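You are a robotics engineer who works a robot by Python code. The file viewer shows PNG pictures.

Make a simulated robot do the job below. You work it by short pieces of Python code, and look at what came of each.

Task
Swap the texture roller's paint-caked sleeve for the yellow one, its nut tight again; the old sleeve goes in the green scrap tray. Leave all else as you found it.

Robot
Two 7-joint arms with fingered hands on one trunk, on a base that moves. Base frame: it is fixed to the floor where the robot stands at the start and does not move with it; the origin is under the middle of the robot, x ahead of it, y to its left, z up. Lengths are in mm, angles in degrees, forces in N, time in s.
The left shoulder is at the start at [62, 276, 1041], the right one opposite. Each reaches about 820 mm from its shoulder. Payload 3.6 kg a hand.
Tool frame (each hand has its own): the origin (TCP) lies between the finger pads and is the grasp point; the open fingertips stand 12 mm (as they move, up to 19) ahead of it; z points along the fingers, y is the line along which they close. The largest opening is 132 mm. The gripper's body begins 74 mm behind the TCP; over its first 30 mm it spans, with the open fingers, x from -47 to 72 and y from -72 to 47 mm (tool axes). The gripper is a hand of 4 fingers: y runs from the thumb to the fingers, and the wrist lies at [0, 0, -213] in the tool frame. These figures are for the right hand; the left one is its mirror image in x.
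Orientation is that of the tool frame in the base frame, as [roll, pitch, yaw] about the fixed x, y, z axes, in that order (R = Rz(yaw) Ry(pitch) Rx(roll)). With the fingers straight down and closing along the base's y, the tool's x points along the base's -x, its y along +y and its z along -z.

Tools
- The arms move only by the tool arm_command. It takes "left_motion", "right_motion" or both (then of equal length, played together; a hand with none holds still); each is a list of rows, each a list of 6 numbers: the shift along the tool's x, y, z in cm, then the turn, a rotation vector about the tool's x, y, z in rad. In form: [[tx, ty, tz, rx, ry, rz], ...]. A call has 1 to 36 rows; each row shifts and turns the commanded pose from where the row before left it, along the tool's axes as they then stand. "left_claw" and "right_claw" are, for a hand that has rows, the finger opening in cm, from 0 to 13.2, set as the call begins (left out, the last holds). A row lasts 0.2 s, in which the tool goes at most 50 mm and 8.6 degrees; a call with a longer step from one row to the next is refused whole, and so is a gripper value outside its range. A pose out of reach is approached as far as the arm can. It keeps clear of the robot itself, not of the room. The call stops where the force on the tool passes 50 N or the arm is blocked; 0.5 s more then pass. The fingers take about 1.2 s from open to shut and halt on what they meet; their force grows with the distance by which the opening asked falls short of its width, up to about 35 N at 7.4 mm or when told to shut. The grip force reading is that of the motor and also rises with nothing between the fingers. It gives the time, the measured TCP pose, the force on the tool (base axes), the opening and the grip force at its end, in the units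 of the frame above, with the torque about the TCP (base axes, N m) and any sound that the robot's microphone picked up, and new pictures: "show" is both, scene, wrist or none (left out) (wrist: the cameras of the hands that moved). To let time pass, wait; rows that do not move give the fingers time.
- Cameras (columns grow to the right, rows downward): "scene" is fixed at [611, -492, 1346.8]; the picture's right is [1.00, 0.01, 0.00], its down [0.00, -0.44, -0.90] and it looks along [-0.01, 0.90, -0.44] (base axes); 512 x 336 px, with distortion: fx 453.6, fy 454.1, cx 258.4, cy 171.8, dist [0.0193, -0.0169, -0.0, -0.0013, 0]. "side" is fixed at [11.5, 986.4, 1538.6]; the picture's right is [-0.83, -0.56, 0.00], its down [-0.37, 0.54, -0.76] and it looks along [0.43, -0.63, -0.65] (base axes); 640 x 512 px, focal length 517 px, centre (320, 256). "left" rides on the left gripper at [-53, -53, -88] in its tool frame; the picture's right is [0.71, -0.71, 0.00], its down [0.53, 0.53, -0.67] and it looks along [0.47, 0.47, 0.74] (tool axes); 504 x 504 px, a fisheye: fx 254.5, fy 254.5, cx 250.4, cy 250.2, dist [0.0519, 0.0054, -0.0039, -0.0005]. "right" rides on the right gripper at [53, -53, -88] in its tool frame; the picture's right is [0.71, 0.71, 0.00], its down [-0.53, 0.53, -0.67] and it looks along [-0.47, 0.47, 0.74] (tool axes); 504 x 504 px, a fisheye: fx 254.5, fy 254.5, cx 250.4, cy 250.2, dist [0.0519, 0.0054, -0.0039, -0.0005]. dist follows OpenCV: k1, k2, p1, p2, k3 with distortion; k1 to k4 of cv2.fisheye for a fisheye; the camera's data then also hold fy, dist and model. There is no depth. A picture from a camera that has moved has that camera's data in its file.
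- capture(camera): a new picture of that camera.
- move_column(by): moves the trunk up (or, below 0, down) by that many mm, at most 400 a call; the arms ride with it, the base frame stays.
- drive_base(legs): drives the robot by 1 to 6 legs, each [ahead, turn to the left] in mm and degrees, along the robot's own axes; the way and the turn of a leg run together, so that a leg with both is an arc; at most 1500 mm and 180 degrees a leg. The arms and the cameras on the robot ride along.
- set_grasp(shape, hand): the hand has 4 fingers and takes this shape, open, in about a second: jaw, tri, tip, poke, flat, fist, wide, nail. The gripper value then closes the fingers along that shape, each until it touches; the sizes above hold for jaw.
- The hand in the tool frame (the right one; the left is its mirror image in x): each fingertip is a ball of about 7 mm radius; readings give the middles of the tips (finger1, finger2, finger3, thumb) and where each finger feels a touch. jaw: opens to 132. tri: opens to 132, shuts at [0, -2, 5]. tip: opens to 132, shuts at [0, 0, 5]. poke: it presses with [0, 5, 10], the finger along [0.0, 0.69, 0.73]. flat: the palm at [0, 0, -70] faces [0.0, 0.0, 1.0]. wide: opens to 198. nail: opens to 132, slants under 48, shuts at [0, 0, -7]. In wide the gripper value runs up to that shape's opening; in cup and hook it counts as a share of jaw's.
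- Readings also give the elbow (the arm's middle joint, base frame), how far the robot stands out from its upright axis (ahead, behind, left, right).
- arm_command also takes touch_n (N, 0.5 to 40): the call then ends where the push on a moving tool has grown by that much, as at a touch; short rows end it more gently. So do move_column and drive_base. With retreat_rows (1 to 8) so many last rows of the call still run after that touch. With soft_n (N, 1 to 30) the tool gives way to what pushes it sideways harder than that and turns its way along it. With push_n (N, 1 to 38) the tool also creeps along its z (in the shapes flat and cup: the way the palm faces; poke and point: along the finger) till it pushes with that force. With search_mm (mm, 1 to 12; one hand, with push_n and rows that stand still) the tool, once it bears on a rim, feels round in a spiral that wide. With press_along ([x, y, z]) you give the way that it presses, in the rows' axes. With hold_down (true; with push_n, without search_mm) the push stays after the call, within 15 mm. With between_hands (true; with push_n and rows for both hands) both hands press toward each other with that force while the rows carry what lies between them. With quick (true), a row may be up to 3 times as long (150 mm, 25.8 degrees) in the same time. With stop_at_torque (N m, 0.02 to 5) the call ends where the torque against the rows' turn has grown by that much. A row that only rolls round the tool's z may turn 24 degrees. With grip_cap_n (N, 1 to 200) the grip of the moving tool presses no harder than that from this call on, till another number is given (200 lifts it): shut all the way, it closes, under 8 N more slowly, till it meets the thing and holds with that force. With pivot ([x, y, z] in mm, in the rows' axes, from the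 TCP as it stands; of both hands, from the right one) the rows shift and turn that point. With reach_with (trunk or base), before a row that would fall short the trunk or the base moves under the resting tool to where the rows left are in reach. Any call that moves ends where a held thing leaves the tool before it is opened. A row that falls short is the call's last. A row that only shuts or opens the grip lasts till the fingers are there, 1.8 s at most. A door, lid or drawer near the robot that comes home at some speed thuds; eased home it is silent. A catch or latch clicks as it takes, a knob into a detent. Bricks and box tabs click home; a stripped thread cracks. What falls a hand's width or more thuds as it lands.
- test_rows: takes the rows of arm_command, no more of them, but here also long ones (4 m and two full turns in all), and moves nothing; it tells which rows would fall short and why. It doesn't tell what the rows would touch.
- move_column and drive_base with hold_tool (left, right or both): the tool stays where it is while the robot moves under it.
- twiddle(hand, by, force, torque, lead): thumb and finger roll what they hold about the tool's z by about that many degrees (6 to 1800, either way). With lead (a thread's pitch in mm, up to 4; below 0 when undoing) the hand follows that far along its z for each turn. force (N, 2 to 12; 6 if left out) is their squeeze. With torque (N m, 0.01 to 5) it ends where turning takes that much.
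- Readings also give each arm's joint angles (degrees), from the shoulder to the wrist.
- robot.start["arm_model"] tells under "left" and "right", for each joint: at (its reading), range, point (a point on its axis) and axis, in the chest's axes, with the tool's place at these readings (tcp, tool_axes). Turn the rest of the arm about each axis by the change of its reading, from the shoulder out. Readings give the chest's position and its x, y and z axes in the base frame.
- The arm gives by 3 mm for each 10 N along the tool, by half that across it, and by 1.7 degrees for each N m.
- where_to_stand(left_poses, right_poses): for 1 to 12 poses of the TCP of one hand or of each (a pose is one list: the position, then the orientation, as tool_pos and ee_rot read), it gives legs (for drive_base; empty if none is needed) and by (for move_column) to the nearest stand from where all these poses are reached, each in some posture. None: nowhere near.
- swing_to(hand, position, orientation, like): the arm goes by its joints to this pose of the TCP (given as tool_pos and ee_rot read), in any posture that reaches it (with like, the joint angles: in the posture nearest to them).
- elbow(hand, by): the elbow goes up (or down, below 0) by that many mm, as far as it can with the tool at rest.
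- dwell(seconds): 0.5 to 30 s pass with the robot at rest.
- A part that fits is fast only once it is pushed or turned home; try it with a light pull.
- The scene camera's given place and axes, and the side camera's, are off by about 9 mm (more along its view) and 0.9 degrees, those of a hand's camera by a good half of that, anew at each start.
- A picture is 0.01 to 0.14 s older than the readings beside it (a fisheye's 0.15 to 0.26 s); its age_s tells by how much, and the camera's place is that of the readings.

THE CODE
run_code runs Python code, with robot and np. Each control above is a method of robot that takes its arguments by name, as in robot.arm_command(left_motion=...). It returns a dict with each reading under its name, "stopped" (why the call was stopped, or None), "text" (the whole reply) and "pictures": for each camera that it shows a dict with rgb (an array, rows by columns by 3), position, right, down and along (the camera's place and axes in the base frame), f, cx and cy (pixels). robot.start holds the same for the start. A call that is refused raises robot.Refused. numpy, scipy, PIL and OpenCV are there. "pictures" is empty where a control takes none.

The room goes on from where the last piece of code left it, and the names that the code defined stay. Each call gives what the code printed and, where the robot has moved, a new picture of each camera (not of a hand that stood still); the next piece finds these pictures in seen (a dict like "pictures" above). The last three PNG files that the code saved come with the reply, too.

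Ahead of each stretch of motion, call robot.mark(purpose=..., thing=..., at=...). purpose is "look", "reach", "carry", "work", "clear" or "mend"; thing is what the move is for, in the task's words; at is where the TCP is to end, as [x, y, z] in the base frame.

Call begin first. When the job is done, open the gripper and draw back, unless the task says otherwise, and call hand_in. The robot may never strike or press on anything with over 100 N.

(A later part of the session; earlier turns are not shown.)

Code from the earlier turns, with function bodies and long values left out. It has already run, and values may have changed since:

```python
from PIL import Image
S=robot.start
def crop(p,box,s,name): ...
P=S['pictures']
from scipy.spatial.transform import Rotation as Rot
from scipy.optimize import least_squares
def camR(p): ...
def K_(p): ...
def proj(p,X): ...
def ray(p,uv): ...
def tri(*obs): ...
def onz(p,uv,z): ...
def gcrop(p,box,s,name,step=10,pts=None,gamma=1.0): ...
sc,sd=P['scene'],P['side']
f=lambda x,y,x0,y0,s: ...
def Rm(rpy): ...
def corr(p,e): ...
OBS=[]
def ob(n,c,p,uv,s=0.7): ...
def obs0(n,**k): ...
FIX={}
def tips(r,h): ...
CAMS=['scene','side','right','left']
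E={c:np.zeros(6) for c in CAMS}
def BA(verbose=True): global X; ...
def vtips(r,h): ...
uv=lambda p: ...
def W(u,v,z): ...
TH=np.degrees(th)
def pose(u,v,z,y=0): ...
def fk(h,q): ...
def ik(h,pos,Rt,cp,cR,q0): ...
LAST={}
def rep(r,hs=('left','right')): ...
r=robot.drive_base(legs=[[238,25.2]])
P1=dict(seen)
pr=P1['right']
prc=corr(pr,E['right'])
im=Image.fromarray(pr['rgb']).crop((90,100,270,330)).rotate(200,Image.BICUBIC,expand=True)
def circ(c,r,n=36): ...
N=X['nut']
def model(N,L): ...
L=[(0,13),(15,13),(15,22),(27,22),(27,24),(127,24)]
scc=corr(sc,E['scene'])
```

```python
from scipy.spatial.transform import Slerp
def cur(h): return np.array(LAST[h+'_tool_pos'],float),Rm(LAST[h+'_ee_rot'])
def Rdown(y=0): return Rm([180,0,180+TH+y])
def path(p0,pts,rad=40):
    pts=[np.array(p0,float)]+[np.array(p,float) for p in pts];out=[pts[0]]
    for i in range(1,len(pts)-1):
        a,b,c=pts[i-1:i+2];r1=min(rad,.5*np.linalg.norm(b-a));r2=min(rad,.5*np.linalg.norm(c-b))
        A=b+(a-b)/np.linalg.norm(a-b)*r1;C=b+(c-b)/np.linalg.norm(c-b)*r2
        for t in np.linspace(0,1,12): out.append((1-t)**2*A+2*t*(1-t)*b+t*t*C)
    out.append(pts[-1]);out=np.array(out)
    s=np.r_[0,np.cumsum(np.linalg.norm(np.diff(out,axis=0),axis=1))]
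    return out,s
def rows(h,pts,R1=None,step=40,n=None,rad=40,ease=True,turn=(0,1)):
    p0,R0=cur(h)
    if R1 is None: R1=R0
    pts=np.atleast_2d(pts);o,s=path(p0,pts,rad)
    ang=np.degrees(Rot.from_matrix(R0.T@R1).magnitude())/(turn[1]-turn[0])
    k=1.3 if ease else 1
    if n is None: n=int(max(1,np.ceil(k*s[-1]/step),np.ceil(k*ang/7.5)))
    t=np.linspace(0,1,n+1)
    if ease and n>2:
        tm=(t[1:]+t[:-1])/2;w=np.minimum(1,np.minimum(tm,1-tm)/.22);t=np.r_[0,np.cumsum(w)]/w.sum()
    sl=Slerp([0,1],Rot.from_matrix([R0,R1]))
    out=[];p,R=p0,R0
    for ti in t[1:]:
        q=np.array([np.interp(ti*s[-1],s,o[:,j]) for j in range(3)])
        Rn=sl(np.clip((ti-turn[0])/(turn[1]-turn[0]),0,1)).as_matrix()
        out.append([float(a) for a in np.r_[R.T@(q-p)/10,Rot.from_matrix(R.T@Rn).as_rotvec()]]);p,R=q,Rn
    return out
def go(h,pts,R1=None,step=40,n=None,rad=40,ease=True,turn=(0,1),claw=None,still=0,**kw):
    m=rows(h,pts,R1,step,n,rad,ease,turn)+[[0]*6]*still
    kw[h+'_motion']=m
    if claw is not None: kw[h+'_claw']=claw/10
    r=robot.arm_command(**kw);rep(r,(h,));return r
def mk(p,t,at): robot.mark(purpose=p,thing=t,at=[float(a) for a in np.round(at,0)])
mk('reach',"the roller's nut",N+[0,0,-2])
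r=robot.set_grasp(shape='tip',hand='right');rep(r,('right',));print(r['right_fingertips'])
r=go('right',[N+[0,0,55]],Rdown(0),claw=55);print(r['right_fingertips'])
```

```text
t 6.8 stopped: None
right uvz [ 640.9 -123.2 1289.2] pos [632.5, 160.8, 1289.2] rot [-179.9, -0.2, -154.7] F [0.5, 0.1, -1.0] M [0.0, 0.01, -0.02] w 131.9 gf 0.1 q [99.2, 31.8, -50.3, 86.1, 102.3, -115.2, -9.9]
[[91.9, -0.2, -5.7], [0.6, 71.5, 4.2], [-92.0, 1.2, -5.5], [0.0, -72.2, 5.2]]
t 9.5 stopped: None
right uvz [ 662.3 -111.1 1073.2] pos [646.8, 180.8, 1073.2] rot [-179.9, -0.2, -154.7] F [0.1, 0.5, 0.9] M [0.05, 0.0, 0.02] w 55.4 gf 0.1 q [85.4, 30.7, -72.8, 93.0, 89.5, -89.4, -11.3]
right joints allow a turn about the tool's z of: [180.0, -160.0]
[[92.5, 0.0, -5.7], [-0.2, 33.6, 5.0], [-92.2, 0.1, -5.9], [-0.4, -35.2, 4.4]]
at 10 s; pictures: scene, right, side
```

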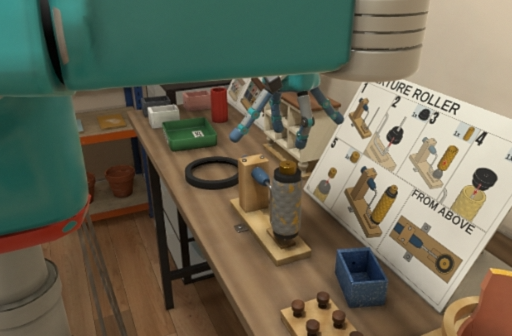

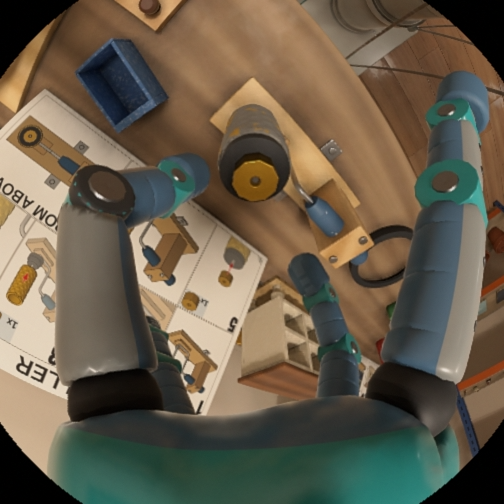

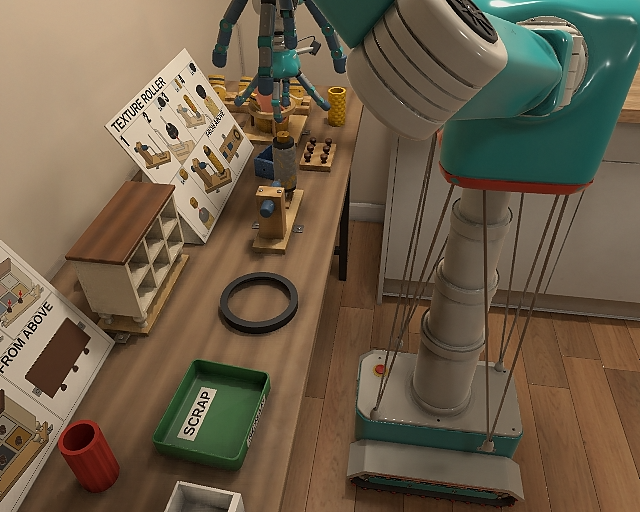

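```python
P2=dict(seen);r2=r
pr=P2['right'];prc=corr(pr,E['right'])
gcrop(pr,(200,65,380,275),5,'a.png',pts=proj(prc,[X[n] for n in ['nut','br','c1','c2','c3','c4','s1','s2']]))
gcrop(pr,(150,100,340,310),5,'b.png',pts=np.r_[proj(prc,vtips(r,'right')),proj(prc,tips(r,'right')),proj(prc,model(N,[(0,14),(14,22.5)]))])
gcrop(P2['scene'],(220,80,355,190),7,'c.png',pts=np.r_[proj(scc,vtips(r,'right')),proj(scc,[r['right_tool_pos']])])
```

```text
at 10 s; pictures: a.png, b.png, c.png
```

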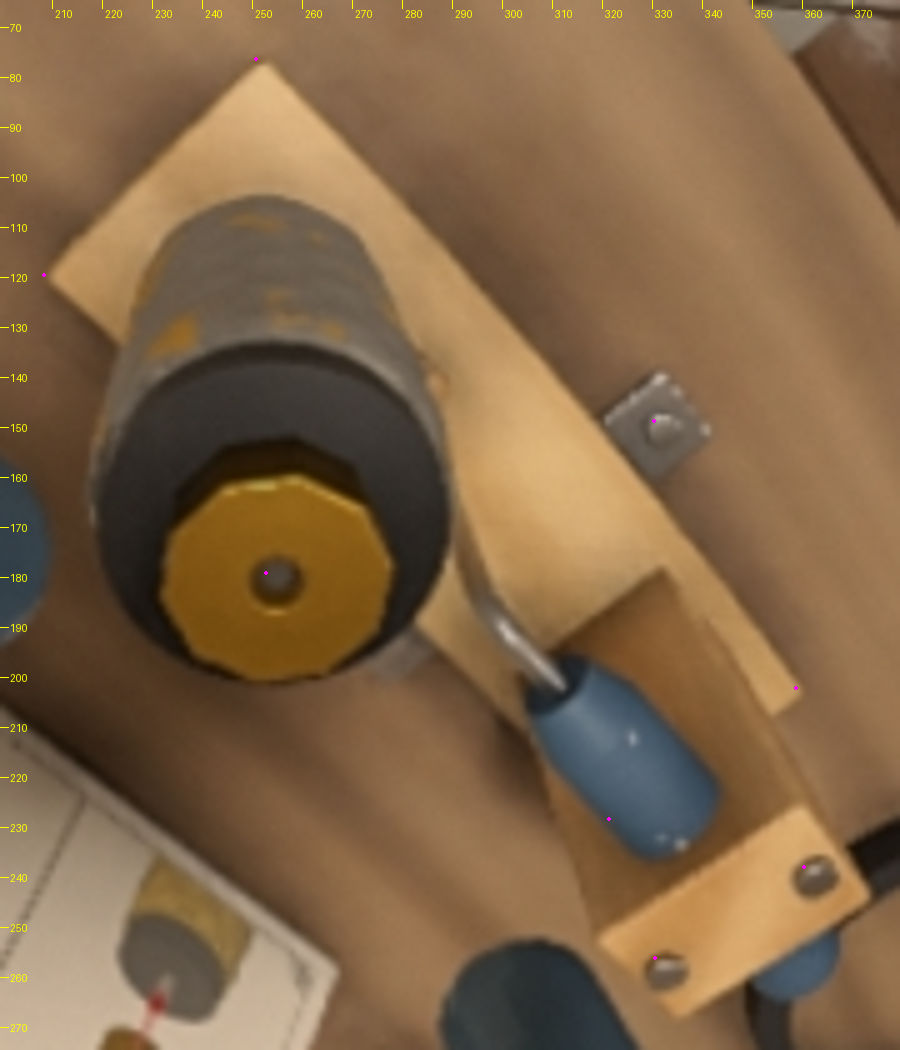

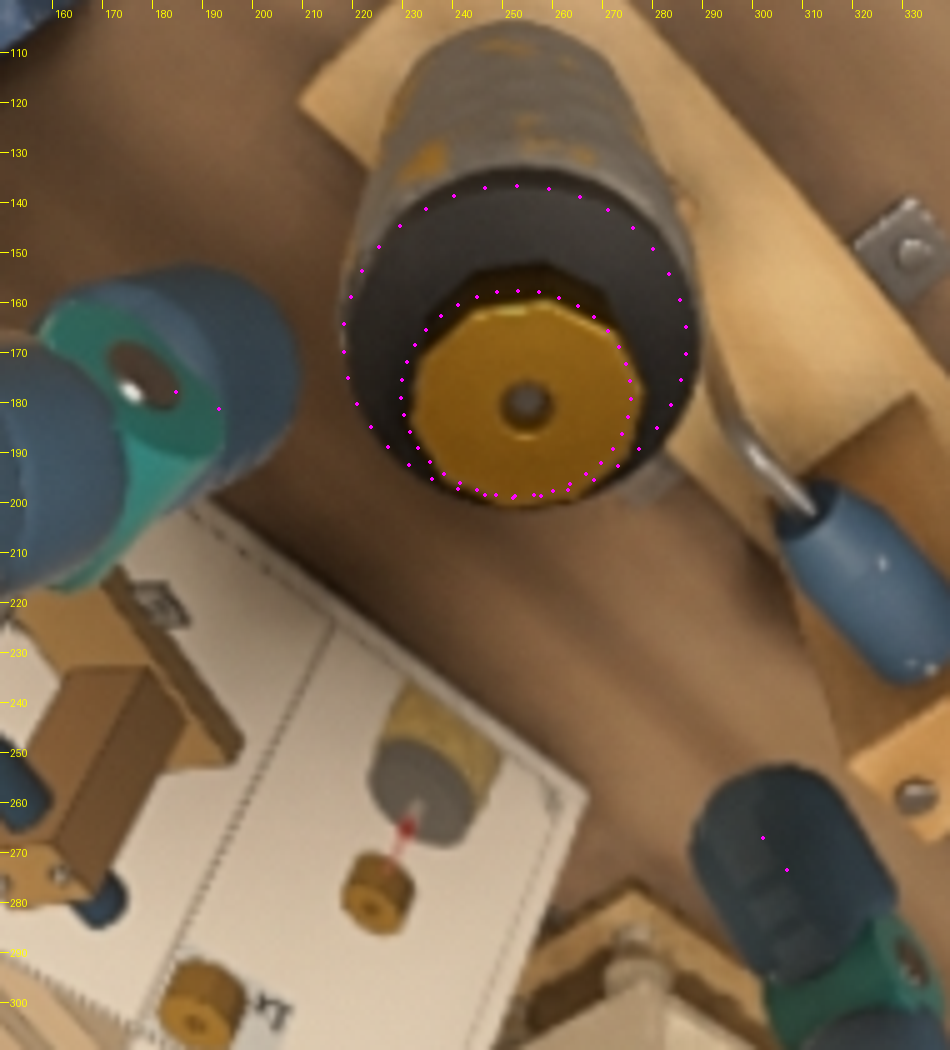

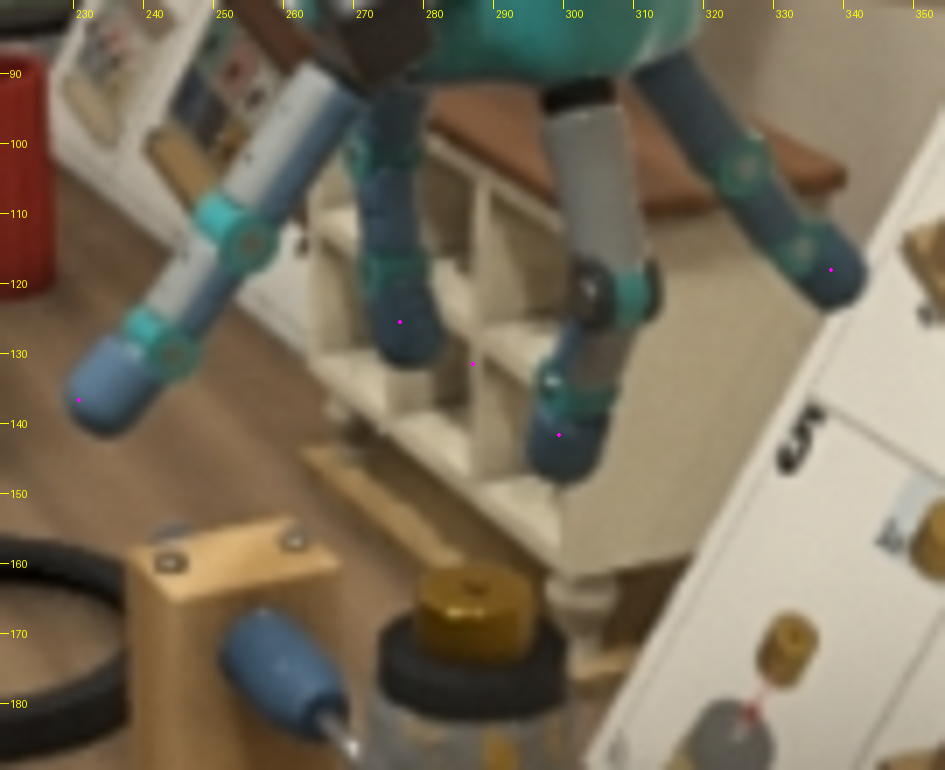

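```python
for n,q in dict(nut=(254.9,180.4),br=(332,149.8),c1=(252.2,76.2),c4=(209,119.8),c2=(360,203.7),s1=(362.6,239.8),s2=(332.8,258.6)).items(): ob(n,'right',pr,q,0.5)
mt=(vtips(r,'right')+tips(r,'right'))/2
FIX['t2a']=mt[1];FIX['t2b']=mt[3];FIX['t2m']=(mt[0]+mt[2])/2
ob('t2a','right',pr,(304.8,269.8),2);ob('t2b','right',pr,(188,174),2.5)
ob('t2a','scene',sc,(278,127.3),1);ob('t2b','scene',sc,(300,143.3),1);ob('t2m','scene',sc,((234.7+338.3)/2,(136.3+118.7)/2),0.8)
BA()
N=X['nut'];print(uv(N))
def toolcam(h):
    # camera (corrected) in tool frame
    s=1 if h=='right' else -1
    p=corr(P[h],E[h]);R=Rm(S[h+'_ee_rot']);return R.T@(p['position']-S[h+'_tool_pos'])
print(toolcam('right'))
```

```text
scene [-2.49  2.11  1.19 -0.84 -0.24 -0.06]
side [-1.45 -3.23  4.97  0.03  0.19  0.67]
right [-4.12  3.61 10.94 -0.44  0.58 -0.05]
left [-3.86  2.2  -9.25 -0.34 -0.6  -0.14]
bb [786.1 132.2 886.9] [('sc', 0.4), ('si', 0.3), ('ri', 0.3)]
br [561.8 254.8 842.8] [('sc', 0.2), ('si', 0.3), ('ri', 0.3), ('ri', 0.7), ('ri', 0.4)]
c1 [630.8 137.9 853.7] [('sc', 0.2), ('si', 0.2), ('ri', 0.1), ('ri', 0.3), ('ri', 0.2)]
c1b [631.6 139.8 839.3] [('sc', 0.1), ('ri', 0.1)]
c2 [535.3 342.5 854.2] [('sc', 0.4), ('si', 0.1), ('le', 0.3), ('ri', 0.4), ('ri', 0.5)]
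c3 [598.1 371.8 854.6] [('si', 0.5), ('le', 0.3)]
c4 [693.5 167.7 854.2] [('sc', 0.4), ('ri', 0.4), ('ri', 0.1), ('ri', 0.1)]
k1 [658.9   8.8 876.6] [('sc', 0.3), ('si', 0.1), ('ri', 0.3), ('ri', 0.1)]
k2 [696.9  26.5 875.7] [('sc', 0.1), ('si', 0.2), ('ri', 0.1)]
k3 [676.8 -29.1 875.9] [('sc', 0.3), ('si', 0.4), ('ri', 0.2), ('ri', 0.2)]
k4 [714.8 -11.6 875.9] [('sc', 0.1), ('si', 0.3), ('ri', 0.1), ('ri', 0.1)]
kb [634.1  16.8 856.1] [('sc', 0.0), ('si', 0.1), ('ri', 0.7), ('ri', 0.4)]
lab1 [395.2 755.5 843.1] [('sc', 0.7), ('si', 0.3), ('le', 0.7)]
lab2 [418.6 765.1 845.3] [('sc', 0.5), ('si', 0.1), ('le', 0.3)]
lab3 [447.6 682.5 849.1] [('si', 0.2), ('le', 0.2)]
nut [ 647.5  183.7 1015.9] [('sc', 0.6), ('si', 0.4), ('ri', 0.5), ('ri', 0.3), ('ri', 0.1)]
red [468.1 864.5 938.2] [('sc', 0.2), ('si', 0.4), ('le', 0.6)]
s1 [569.6 305.  965.4] [('sc', 0.3), ('si', 0.4), ('ri', 0.6), ('ri', 0.4)]
s2 [604.  321.4 964.9] [('sc', 0.3), ('si', 0.5), ('ri', 0.9), ('ri', 0.6)]
yel [ 768.7 -225.7  940.1] [('si', 0.2), ('ri', 0.1)]
r0 [('sc', array([-0.6, -0. ])), ('si', array([0.8, 1. ]))]
l0 [('sc', array([1.8, 0.3])), ('si', array([-1.5, -0.5]))]
r1 [('sc', array([-0.4, -0.9])), ('si', array([ 0.2, -0.1]))]
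l1 [('si', array([-1.3,  0.1]))]
r2 [('sc', array([ 1.1, -0.4]))]
l2 []
r3 [('sc', array([-1. ,  1.4])), ('si', array([ 0.9, -0.6]))]
l3 [('sc', array([0.5, 1.1]))]
t2a [('ri', array([0.6, 0.4])), ('sc', array([-0.1, -0.2]))]
t2b [('ri', array([-0.1,  2.8])), ('sc', array([-0.6, -0.9]))]
t2m [('sc', array([1.4, 0.7]))]
[ 664.2 -108.8 1015.9]
[ 44.66364566 -49.34266869 -80.99036578]
at 10 s; pictures: none, as the robot has not moved
```

```python
mk('reach',"the roller's nut",[647.5,183.5,1016])
r=go('right',[[647.8,183.5,1015.5]],Rdown(0),step=20,claw=42,show='both');print(r['right_fingertips'])
P3=r['pictures'];pr=P3['right'];prc=corr(pr,E['right']);scc=corr(sc,E['scene'])
gcrop(pr,(170,130,340,310),5,'b.png',pts=np.r_[proj(prc,tips(r,'right')),proj(prc,model(N,[(0,14),(14,22.5)]))])
gcrop(P3['scene'],(250,120,325,200),10,'c.png',pts=np.r_[proj(scc,tips(r,'right')),proj(scc,[r['right_tool_pos']])])
```

```text
t 10.8 stopped: None
right uvz [ 664.6 -108.5 1015.3] pos [647.7, 184.1, 1015.3] rot [179.8, 0.3, -155.2] F [-0.2, 0.7, 0.1] M [-0.01, 0.0, 0.02] w 41.5 gf 0.0 q [82.0, 29.0, -77.5, 91.6, 85.2, -83.8, -11.1]
right joints allow a turn about the tool's z of: [180.0, -160.0]
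[[95.3, -0.2, -8.6], [-0.5, 28.8, 5.9], [-95.8, -0.1, -8.4], [0.5, -27.5, 5.4]]
at 11 s; pictures: scene, right, side, b.png, c.png
```

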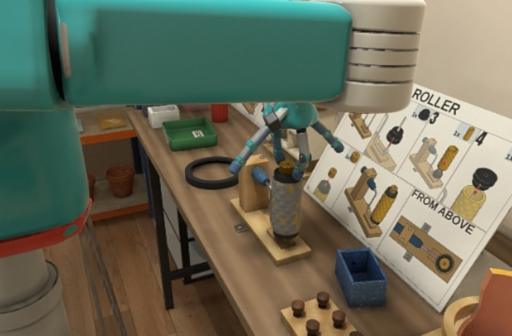

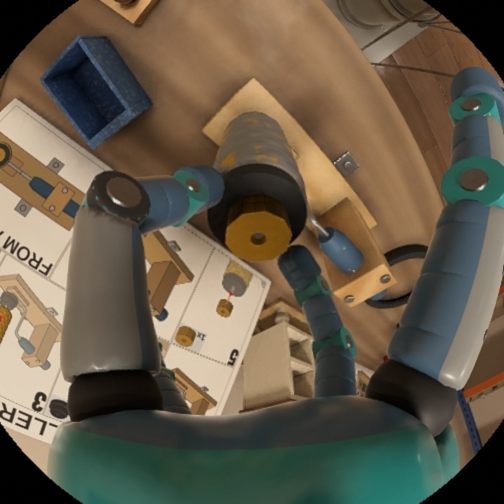

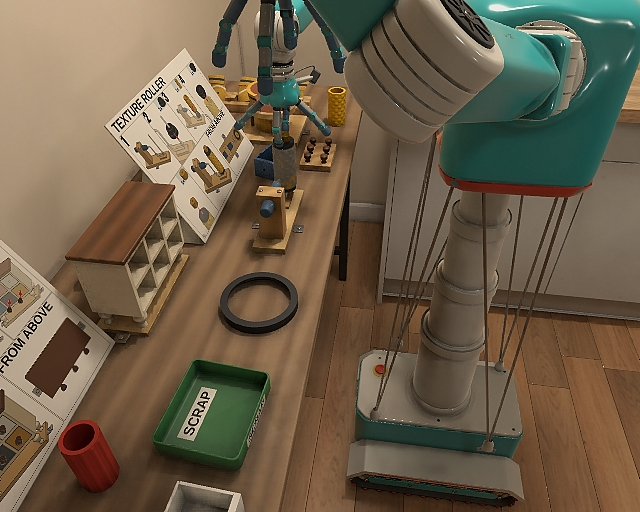

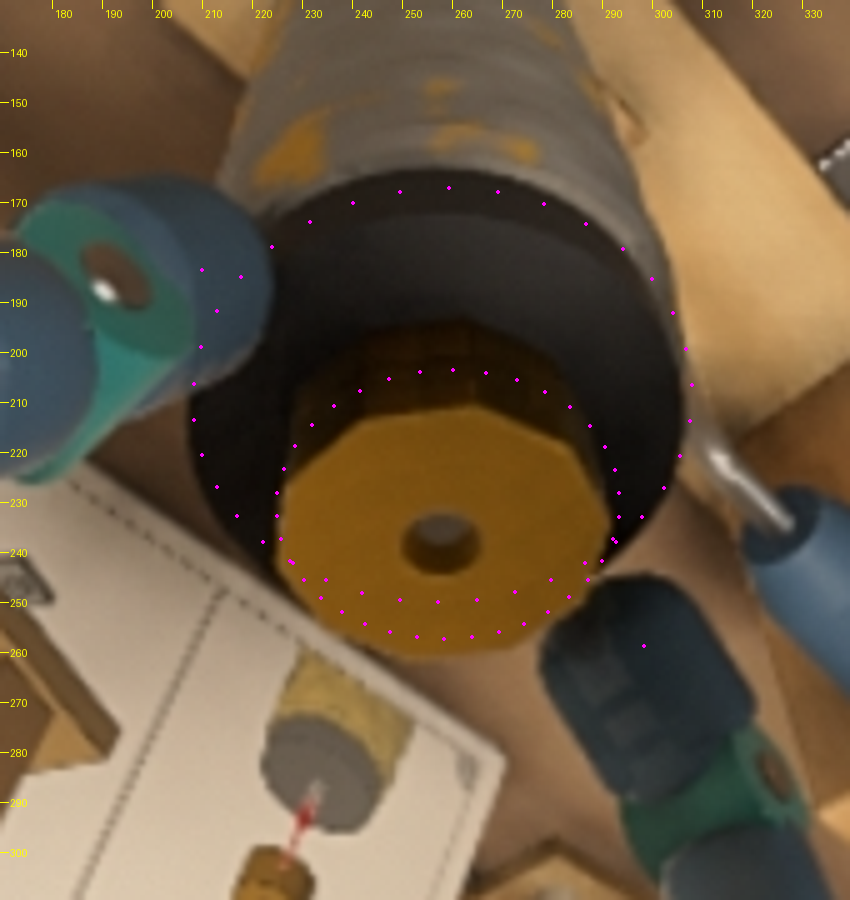

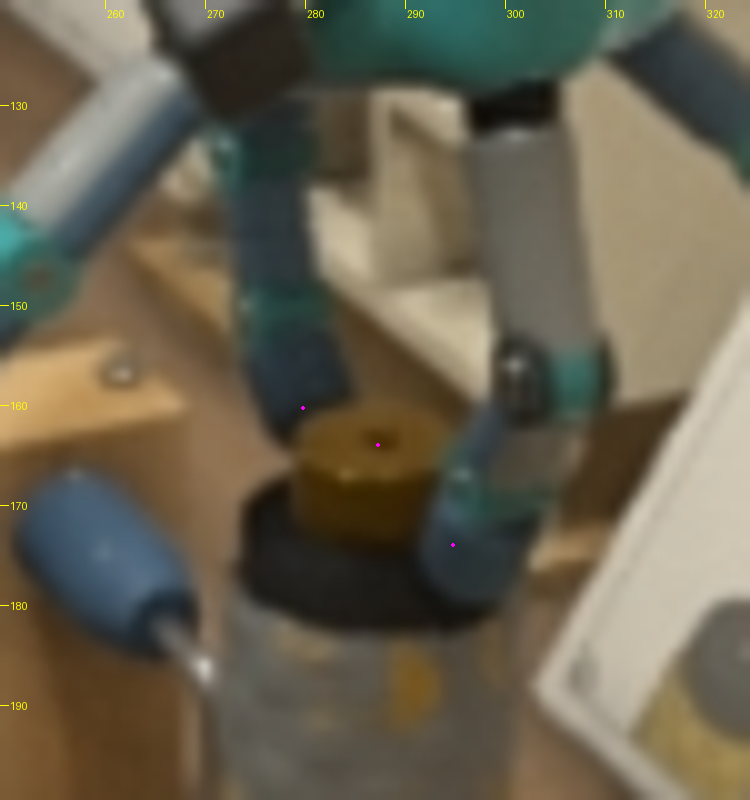

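```python
P3=dict(seen);r3=r;pr=P3['right'];prc=corr(pr,E['right'])
gcrop(pr,(190,65,400,320),4.5,'a.png',pts=proj(prc,[X[n] for n in ['nut','br','c1','c2','c3','c4','s1','s2']]))
print(np.abs(pr['rgb'].astype(int)-r['pictures']['right']['rgb']).mean(), pr['position'],r['pictures']['right']['position'])
for rr,pp in ((S,P['right']),(r2,P2['right']),(r3,P3['right'])):
    R=Rm(rr['right_ee_rot']);print(R.T@(pp['position']-rr['right_tool_pos']),(camR(pp)@R).round(3).tolist())
```

```text
0.8560576236667506 [ 621.9  113.2 1102.3] [ 621.9  113.2 1102.3]
[ 54.65141149 -53.5        -86.7047474 ] [[0.707, 0.707, 0.002], [-0.524, 0.527, -0.669], [-0.474, 0.472, 0.744]]
[ 54.38783188 -54.89229177 -87.91501606] [[0.708, 0.706, -0.002], [-0.526, 0.525, -0.669], [-0.471, 0.475, 0.743]]
[ 52.70355404 -53.23457921 -87.46350649] [[0.707, 0.707, 0.001], [-0.526, 0.526, -0.669], [-0.473, 0.472, 0.744]]
at 11 s; pictures: a.png
```

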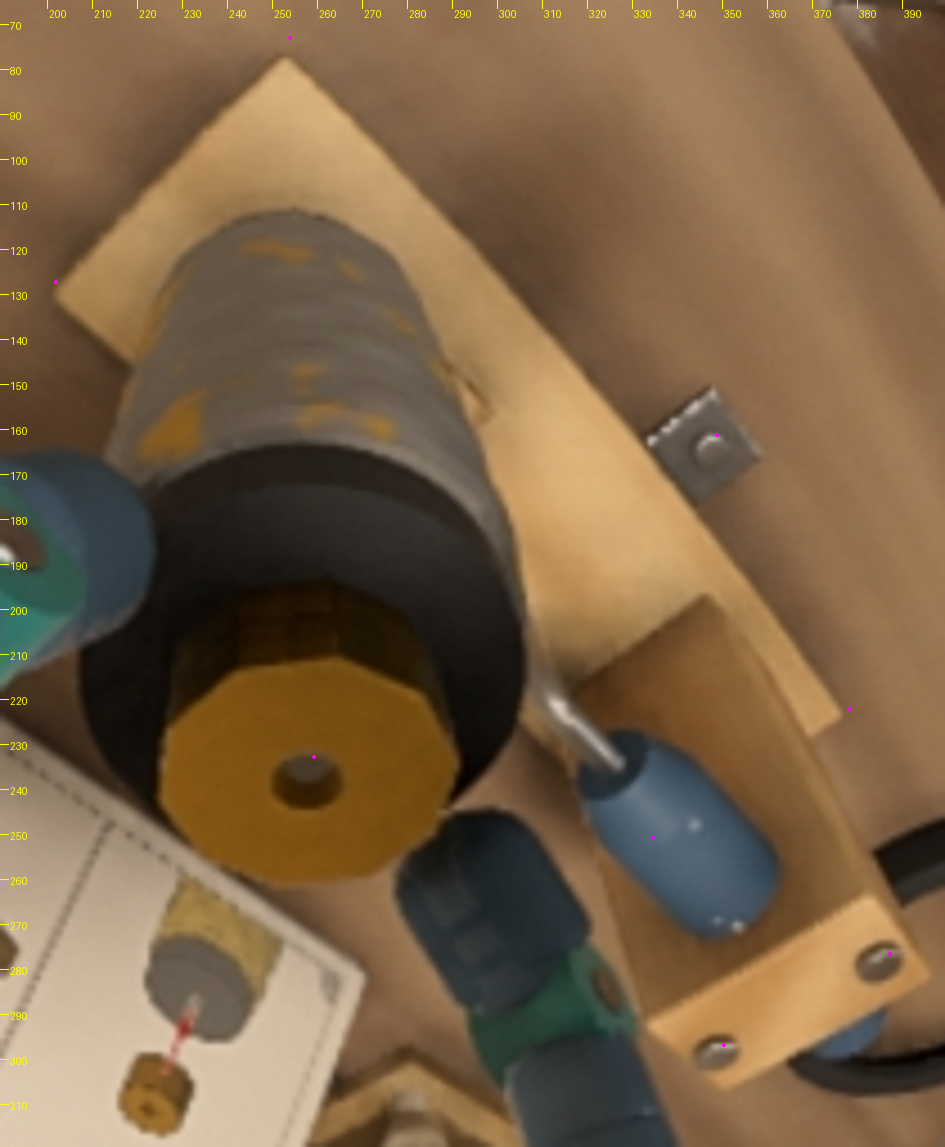

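```python
for n,q in dict(nut=(257.8,238.3),br=(347.6,164),c1=(253,76.6),c4=(201.3,130.7),c2=(376.8,223.3),s1=(384.8,278.3),s2=(348.6,298.3)).items(): ob(n,'right',pr,q,0.5)
mt=(vtips(r3,'right')+tips(r3,'right'))/2
FIX['t3a']=mt[1];FIX['t3b']=mt[3]
ob('t3a','right',pr,(295.3,261.8),2);ob('t3b','right',pr,(202.5,186.5),2.5)
ob('t3a','scene',sc,(279.2,159.2),1);ob('t3b','scene',sc,(296.4,175),1)
EP={}
def cc(p,c):
    q=corr(p,E[c]);return corr(q,EP[id(p)]) if id(p) in EP else q
def BA(verbose=True,only=None):
    global X
    names=sorted({o[0] for o in OBS if o[0] not in FIX})
    names=[n for n in names if sum(o[0]==n for o in OBS)>1]
    pics=list({id(o[2]) for o in OBS if o[1] in('left','right')})
    x0=np.r_[np.concatenate([E[c] for c in CAMS]),np.concatenate([tri(*[(cc(o[2],o[1]),o[3]) for o in OBS if o[0]==n])[0] for n in names]),np.concatenate([EP.get(i,np.zeros(6)) for i in pics])]
    use=[o for o in OBS if o[0] in names or o[0] in FIX];k0=24+3*len(names)
    grp={}
    for i,o in enumerate(use): grp.setdefault((o[1],id(o[2])),[]).append(i)
    UV=np.array([o[3] for o in use]);SG=np.array([o[4] for o in use])[:,None]
    def res(x):
        e={c:x[6*i:6*i+6] for i,c in enumerate(CAMS)};ep={p:x[k0+6*i:k0+6*i+6] for i,p in enumerate(pics)}
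        Xs=dict(FIX);Xs.update({n:x[24+3*i:27+3*i] for i,n in enumerate(names)})
        R=np.zeros((len(use),2))
        for (c,pid),I in grp.items():
            q=corr(use[I[0]][2],e[c])
            if pid in ep: q=corr(q,ep[pid])
            R[I]=proj(q,[Xs[use[i][0]] for i in I])
        r=[((R-UV)/SG).ravel()]
        for c in CAMS:
            k=1 if c in('scene','side') else .55
            r.append(e[c]/(k*np.array([5,5,10,.55,.55,.55])))
        for p in pics: r.append(ep[p]/np.array([.8,.8,.8,.25,.25,.25]))
        return np.concatenate(r)
    s=least_squares(res,x0,loss='soft_l1',f_scale=2,max_nfev=40)
    for i,c in enumerate(CAMS): E[c]=s.x[6*i:6*i+6]
    for i,p in enumerate(pics): EP[p]=s.x[k0+6*i:k0+6*i+6]
    X={n:s.x[24+3*i:27+3*i] for i,n in enumerate(names)}
    r=res(s.x)
    if verbose:
        for c in CAMS: print(c,E[c].round(2))
        for n in names:
            if only is None or n in only: print(n,X[n].round(1),uv(X[n]),[(o[1][:2],round(float(np.linalg.norm(r[2*i:2*i+2])*o[4]),1)) for i,o in enumerate(use) if o[0]==n])
        for n in FIX:
            if only is None or n in only: print(n,[(o[1][:2],(r[2*i:2*i+2]*o[4]).round(1)) for i,o in enumerate(use) if o[0]==n])
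BA();print([e.round(1) for e in EP.values()])
N=X['nut'];print(Rm(r3['right_ee_rot']).T@(N-r3['right_tool_pos']))
```

```text
scene [-4.17  2.    1.51 -0.82 -0.11 -0.17]
side [-2.31 -1.03  3.9   0.16  0.2   0.79]
right [-2.25  3.93  8.89 -0.34  0.23 -0.07]
left [-3.6   1.51 -9.53 -0.22 -0.41 -0.11]
bb [786.5 131.8 888.2] [ 768.  -214.8  888.2] [('sc', 0.2), ('si', 0.2), ('ri', 0.2)]
br [562.5 255.1 843.2] [617.5  -8.1 843.2] [('sc', 0.3), ('si', 0.3), ('ri', 0.3), ('ri', 0.5), ('ri', 0.0), ('ri', 0.2)]
c1 [631.1 137.8 854.5] [ 629.9 -143.4  854.5] [('sc', 0.2), ('si', 0.2), ('ri', 0.1), ('ri', 0.3), ('ri', 0.2), ('ri', 0.1)]
c1b [632.  140.1 839.9] [ 631.6 -141.7  839.9] [('sc', 0.1), ('ri', 0.1)]
c2 [536.2 342.5 853.7] [630.9  82.3 853.7] [('sc', 0.0), ('si', 0.3), ('le', 0.3), ('ri', 0.2), ('ri', 0.4), ('ri', 0.3)]
c3 [598.9 371.7 854.7] [700.1  82.1 854.7] [('si', 0.5), ('le', 0.3)]
c4 [694.1 167.5 855.2] [ 699.5 -143.2  855.2] [('sc', 0.4), ('ri', 0.3), ('ri', 0.2), ('ri', 0.3), ('ri', 0.1)]
k1 [658.8   8.4 877.7] [ 600.  -272.3  877.7] [('sc', 0.3), ('si', 0.1), ('ri', 0.4), ('ri', 0.1)]
k2 [697.   26.  876.8] [ 642.  -272.6  876.8] [('sc', 0.1), ('si', 0.2), ('ri', 0.0)]
k3 [676.6 -29.6 877.1] [ 599.9 -314.3  877.1] [('sc', 0.2), ('si', 0.3), ('ri', 0.2), ('ri', 0.1)]
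k4 [714.8 -12.3 877.2] [ 641.9 -314.8  877.2] [('sc', 0.1), ('si', 0.2), ('ri', 0.1), ('ri', 0.1)]
kb [634.1  16.5 857. ] [ 581.  -254.5  857. ] [('sc', 0.1), ('si', 0.2), ('ri', 0.6), ('ri', 0.4)]
lab1 [396.1 756.5 843. ] [680.  516.5 843. ] [('sc', 0.7), ('si', 0.3), ('le', 0.6)]
lab2 [419.6 766.  845.3] [705.3 515.2 845.3] [('sc', 0.5), ('si', 0.1), ('le', 0.3)]
lab3 [448.5 683.3 849. ] [696.3 428.  849. ] [('si', 0.2), ('le', 0.2)]
nut [ 647.   183.8 1017.5] [ 663.8 -108.5 1017.5] [('sc', 0.4), ('si', 0.5), ('ri', 0.4), ('ri', 0.3), ('ri', 0.3), ('ri', 0.3)]
red [468.9 865.5 938.3] [792.2 584.3 938.3] [('sc', 0.2), ('si', 0.4), ('le', 0.5)]
s1 [570.  305.5 965.3] [645.8  34.4 965.3] [('sc', 0.1), ('si', 0.2), ('ri', 0.2), ('ri', 0.3), ('ri', 0.1)]
s2 [604.4 321.7 965. ] [683.8  34.5 965. ] [('sc', 0.2), ('si', 0.3), ('ri', 0.5), ('ri', 0.4), ('ri', 0.1)]
yel [ 769.3 -227.7  941.4] [ 599.7 -533.   941.4] [('si', 0.0), ('ri', 0.0)]
r0 [('sc', array([-0.7, -0.1])), ('si', array([0.5, 1.1]))]
l0 [('sc', array([1.7, 0.3])), ('si', array([-1.4, -0.5]))]
r1 [('sc', array([-0.4, -0.9])), ('si', array([0., 0.]))]
l1 [('si', array([-1. , -0.1]))]
r2 [('sc', array([ 1.4, -0.3]))]
l2 []
r3 [('sc', array([-0.9,  1.4])), ('si', array([ 0.5, -0.5]))]
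l3 [('sc', array([0.4, 1. ]))]
t2a [('ri', array([-0.8, -0.7])), ('sc', array([-0. ,  0.1]))]
t2b [('ri', array([-2. ,  1.4])), ('sc', array([-0.5, -0.6]))]
t2m [('sc', array([1.5, 0.9]))]
t3a [('ri', array([2.6, 2.4])), ('sc', array([0.1, 0.4]))]
t3b [('ri', array([ 1.8, -0.2])), ('sc', array([-1. , -0.8]))]
[array([ 0.2,  0. , -0.1, -0.1,  0.1,  0.1]), array([-0.2, -1.1, -0.7,  0.1,  0. ,  0. ]), array([ 0.1,  0.7, -0.3, -0.2,  0.1, -0. ]), array([-0.2,  0.5,  1.8, -0. , -0.1, -0.1]), array([-0.3,  0.1, -0.2, -0.1, -0.3, -0.1])]
[ 0.71944481  0.00490154 -2.16268066]
at 11 s; pictures: none, as the robot has not moved
```

```python
mk('work',"the roller's nut",[647.3,183.9,1017])
r=robot.arm_command(right_motion=[[0.04,0,-0.15,0,0,0]],right_claw=2.0,grip_cap_n=8);rep(r,('right',));print(r['right_fingertips'])
pa=robot.capture(camera='right')['pictures']['right'];ra=r
r=robot.twiddle(hand='right',by=-360,lead=-1.25,force=8);rep(r,('right',));print(r['right_fingertips'])
pb=robot.capture(camera='right')['pictures']['right']
gcrop(pa,(170,140,340,300),5,'a.png',gamma=.7);gcrop(pb,(170,140,340,300),5,'b.png',gamma=.7)
```

```text
t 11.5 stopped: None
right uvz [ 664.5 -108.4 1017.2] pos [647.6, 184.2, 1017.2] rot [179.8, 0.3, -155.2] F [-0.4, -0.1, 0.5] M [-0.02, 0.03, 0.02] w 25.6 gf 2.0 q [82.1, 29.0, -77.4, 91.6, 85.3, -83.9, -11.1]
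right_touch: [-, [2.5, 14.5, 5.3], -, [2.1, -14.1, 5.0]]
right joints allow a turn about the tool's z of: [180.0, -160.0]
[[95.3, -0.2, -8.6], [-0.1, 19.8, 5.9], [-95.8, -0.1, -8.4], [0.5, -19.3, 5.9]]
t 41.2 stopped: the grip shut on nothing
right uvz [ 677.8 -117.8 1019.2] pos [663.6, 181.3, 1019.2] rot [-179.6, -0.7, 2.9] F [0.6, 1.2, 0.6] M [0.0, 0.02, -0.02] w 4.3 gf 5.8 q [81.0, 29.5, -75.5, 89.9, 84.2, -85.5, -171.8]
fingers rolled: -260.0
strokes: 5
stopped: the grip shut on nothing
[[79.9, 0.3, 1.9], [-0.1, 7.7, 2.3], [-83.6, -0.4, 0.1], [0.4, -0.8, 3.2]]
at 41 s; pictures: scene, right, side, a.png, b.png
```

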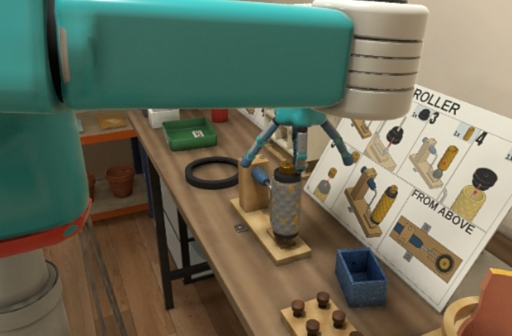

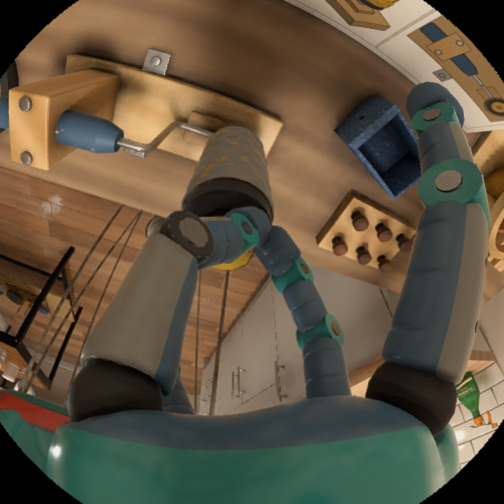

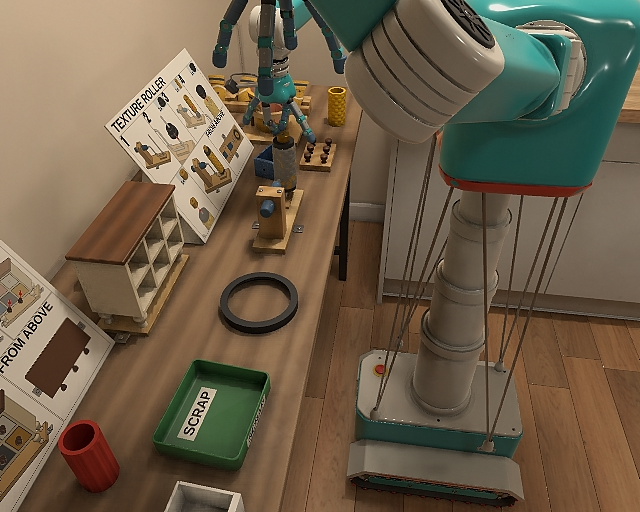

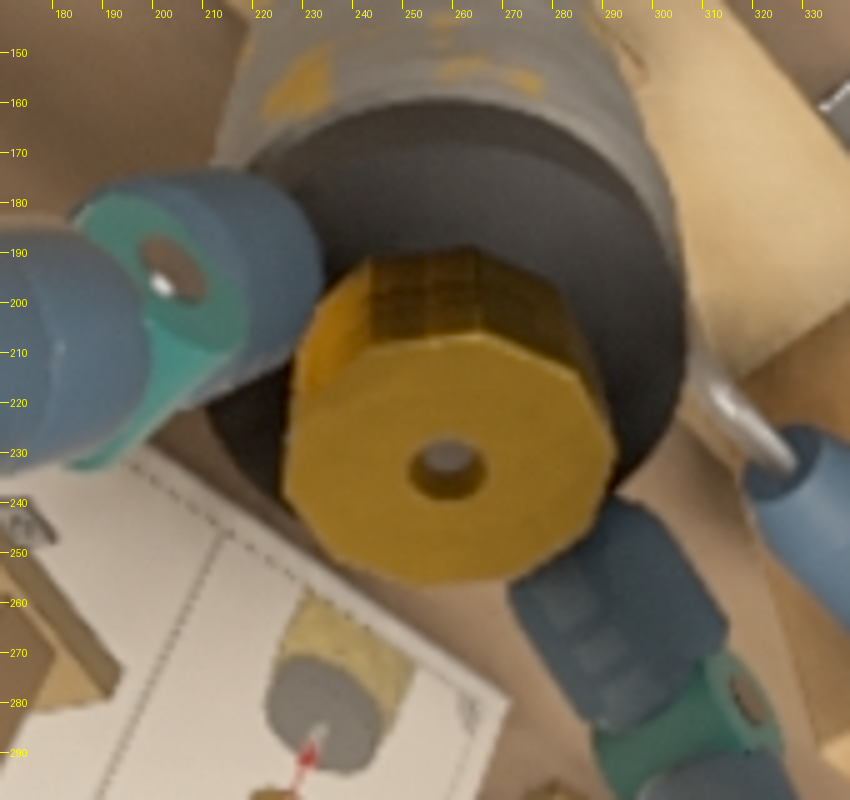

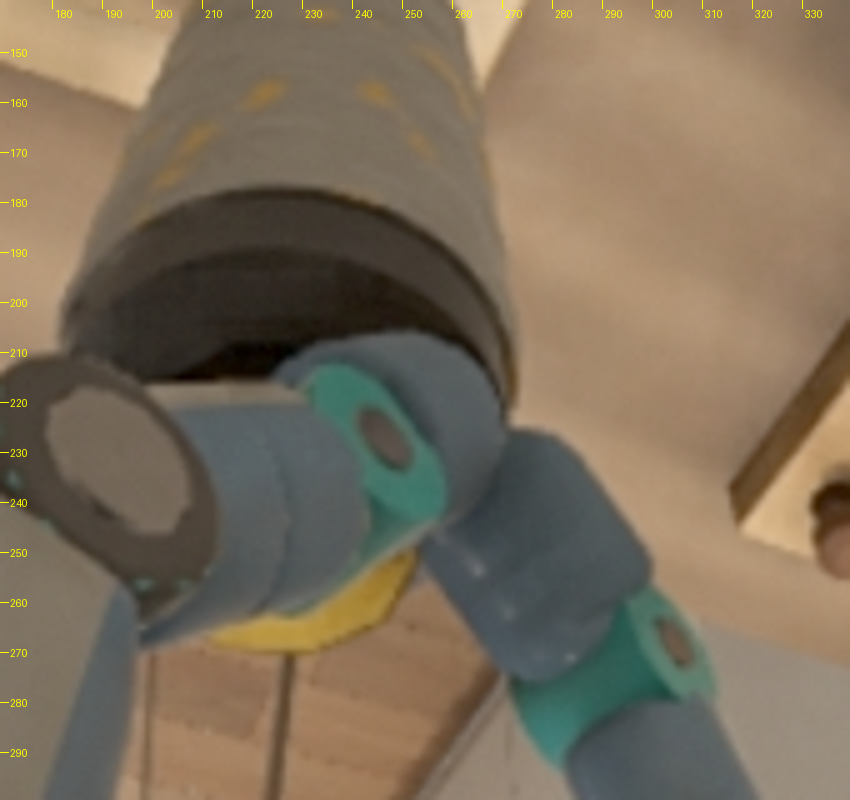

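```python
P4=dict(seen);r4=r;pr=P4['right'];prc=cc(pr,'right');print(r['text'])
gcrop(pr,(0,30,300,280),3.3,'a.png',step=20,pts=np.r_[proj(prc,[X[n] for n in ['nut','br','c1','c2','c3','c4','s1','s2']]),proj(prc,model(N,[(0,14),(14,22.5)])),proj(prc,tips(r,'right'))])
a=gcrop(sc,(260,135,320,245),8,None);b=gcrop(P4['scene'],(260,135,320,245),8,None,pts=proj(cc(sc,'scene'),tips(r,'right')))
im=Image.new('RGB',(a.width*2,a.height));im.paste(a,(0,0));im.paste(b,(a.width,0));im.save('b.png')
a=gcrop(sd,(255,105,315,195),8,None);b=gcrop(P4['side'],(255,105,315,195),8,None)
im=Image.new('RGB',(a.width*2,a.height));im.paste(a,(0,0));im.paste(b,(a.width,0));im.save('c.png')
```

```text
time_s: 41.2
left_tool_pos: [404.5, 489.5, 1311.8]
left_ee_rot: [180.0, -0.1, -154.8]
left_force: [-0.4, 0.2, 0.1]
left_moment: [0.01, 0.01, 0.02]
left_grip_width: 131.9
left_finger_force: 0.1
left_shape: jaw
left_fingertips: [[-72.8, 0.5, 4.8], [0.2, 72.8, 4.4], [73.1, 0.3, 5.1], [-0.3, -72.8, 5.5]]
left_joint angles: [89.5, 82.9, -46.8, 110.5, -60.8, 115.4, -32.6]
left_elbow: [175.1, 605.4, 1392.4]
right_tool_pos: [663.6, 181.3, 1019.2]
right_ee_rot: [-179.6, -0.7, 2.9]
right_force: [0.6, 1.2, 0.6]
right_moment: [0.0, 0.02, -0.02]
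right_grip_width: 4.3
right_finger_force: 5.8
right_shape: tip
right_fingertips: [[79.9, 0.3, 1.9], [-0.1, 7.7, 2.3], [-83.6, -0.4, 0.1], [0.4, -0.8, 3.2]]
right_joint angles: [81.0, 29.5, -75.5, 89.9, 84.2, -85.5, -171.8]
right_elbow: [686.1, -108.5, 1258.2]
trunk travel left (down, up): [-548.0, 128.0]
robot x, y, heading: [229.6, 35.3, 25.5]
stands out: [548.0, 261.0, 603.0, 386.0]
chest position: [233.2, 38.9, 1270.9]
chest axes: [[0.9044, 0.4268, -0.0053], [-0.4268, 0.9044, 0.0], [0.0048, 0.0023, 1.0]]
fingers rolled: -260.0
strokes: 5
stopped: the grip shut on nothing
at 41 s; pictures: a.png, b.png, c.png
```

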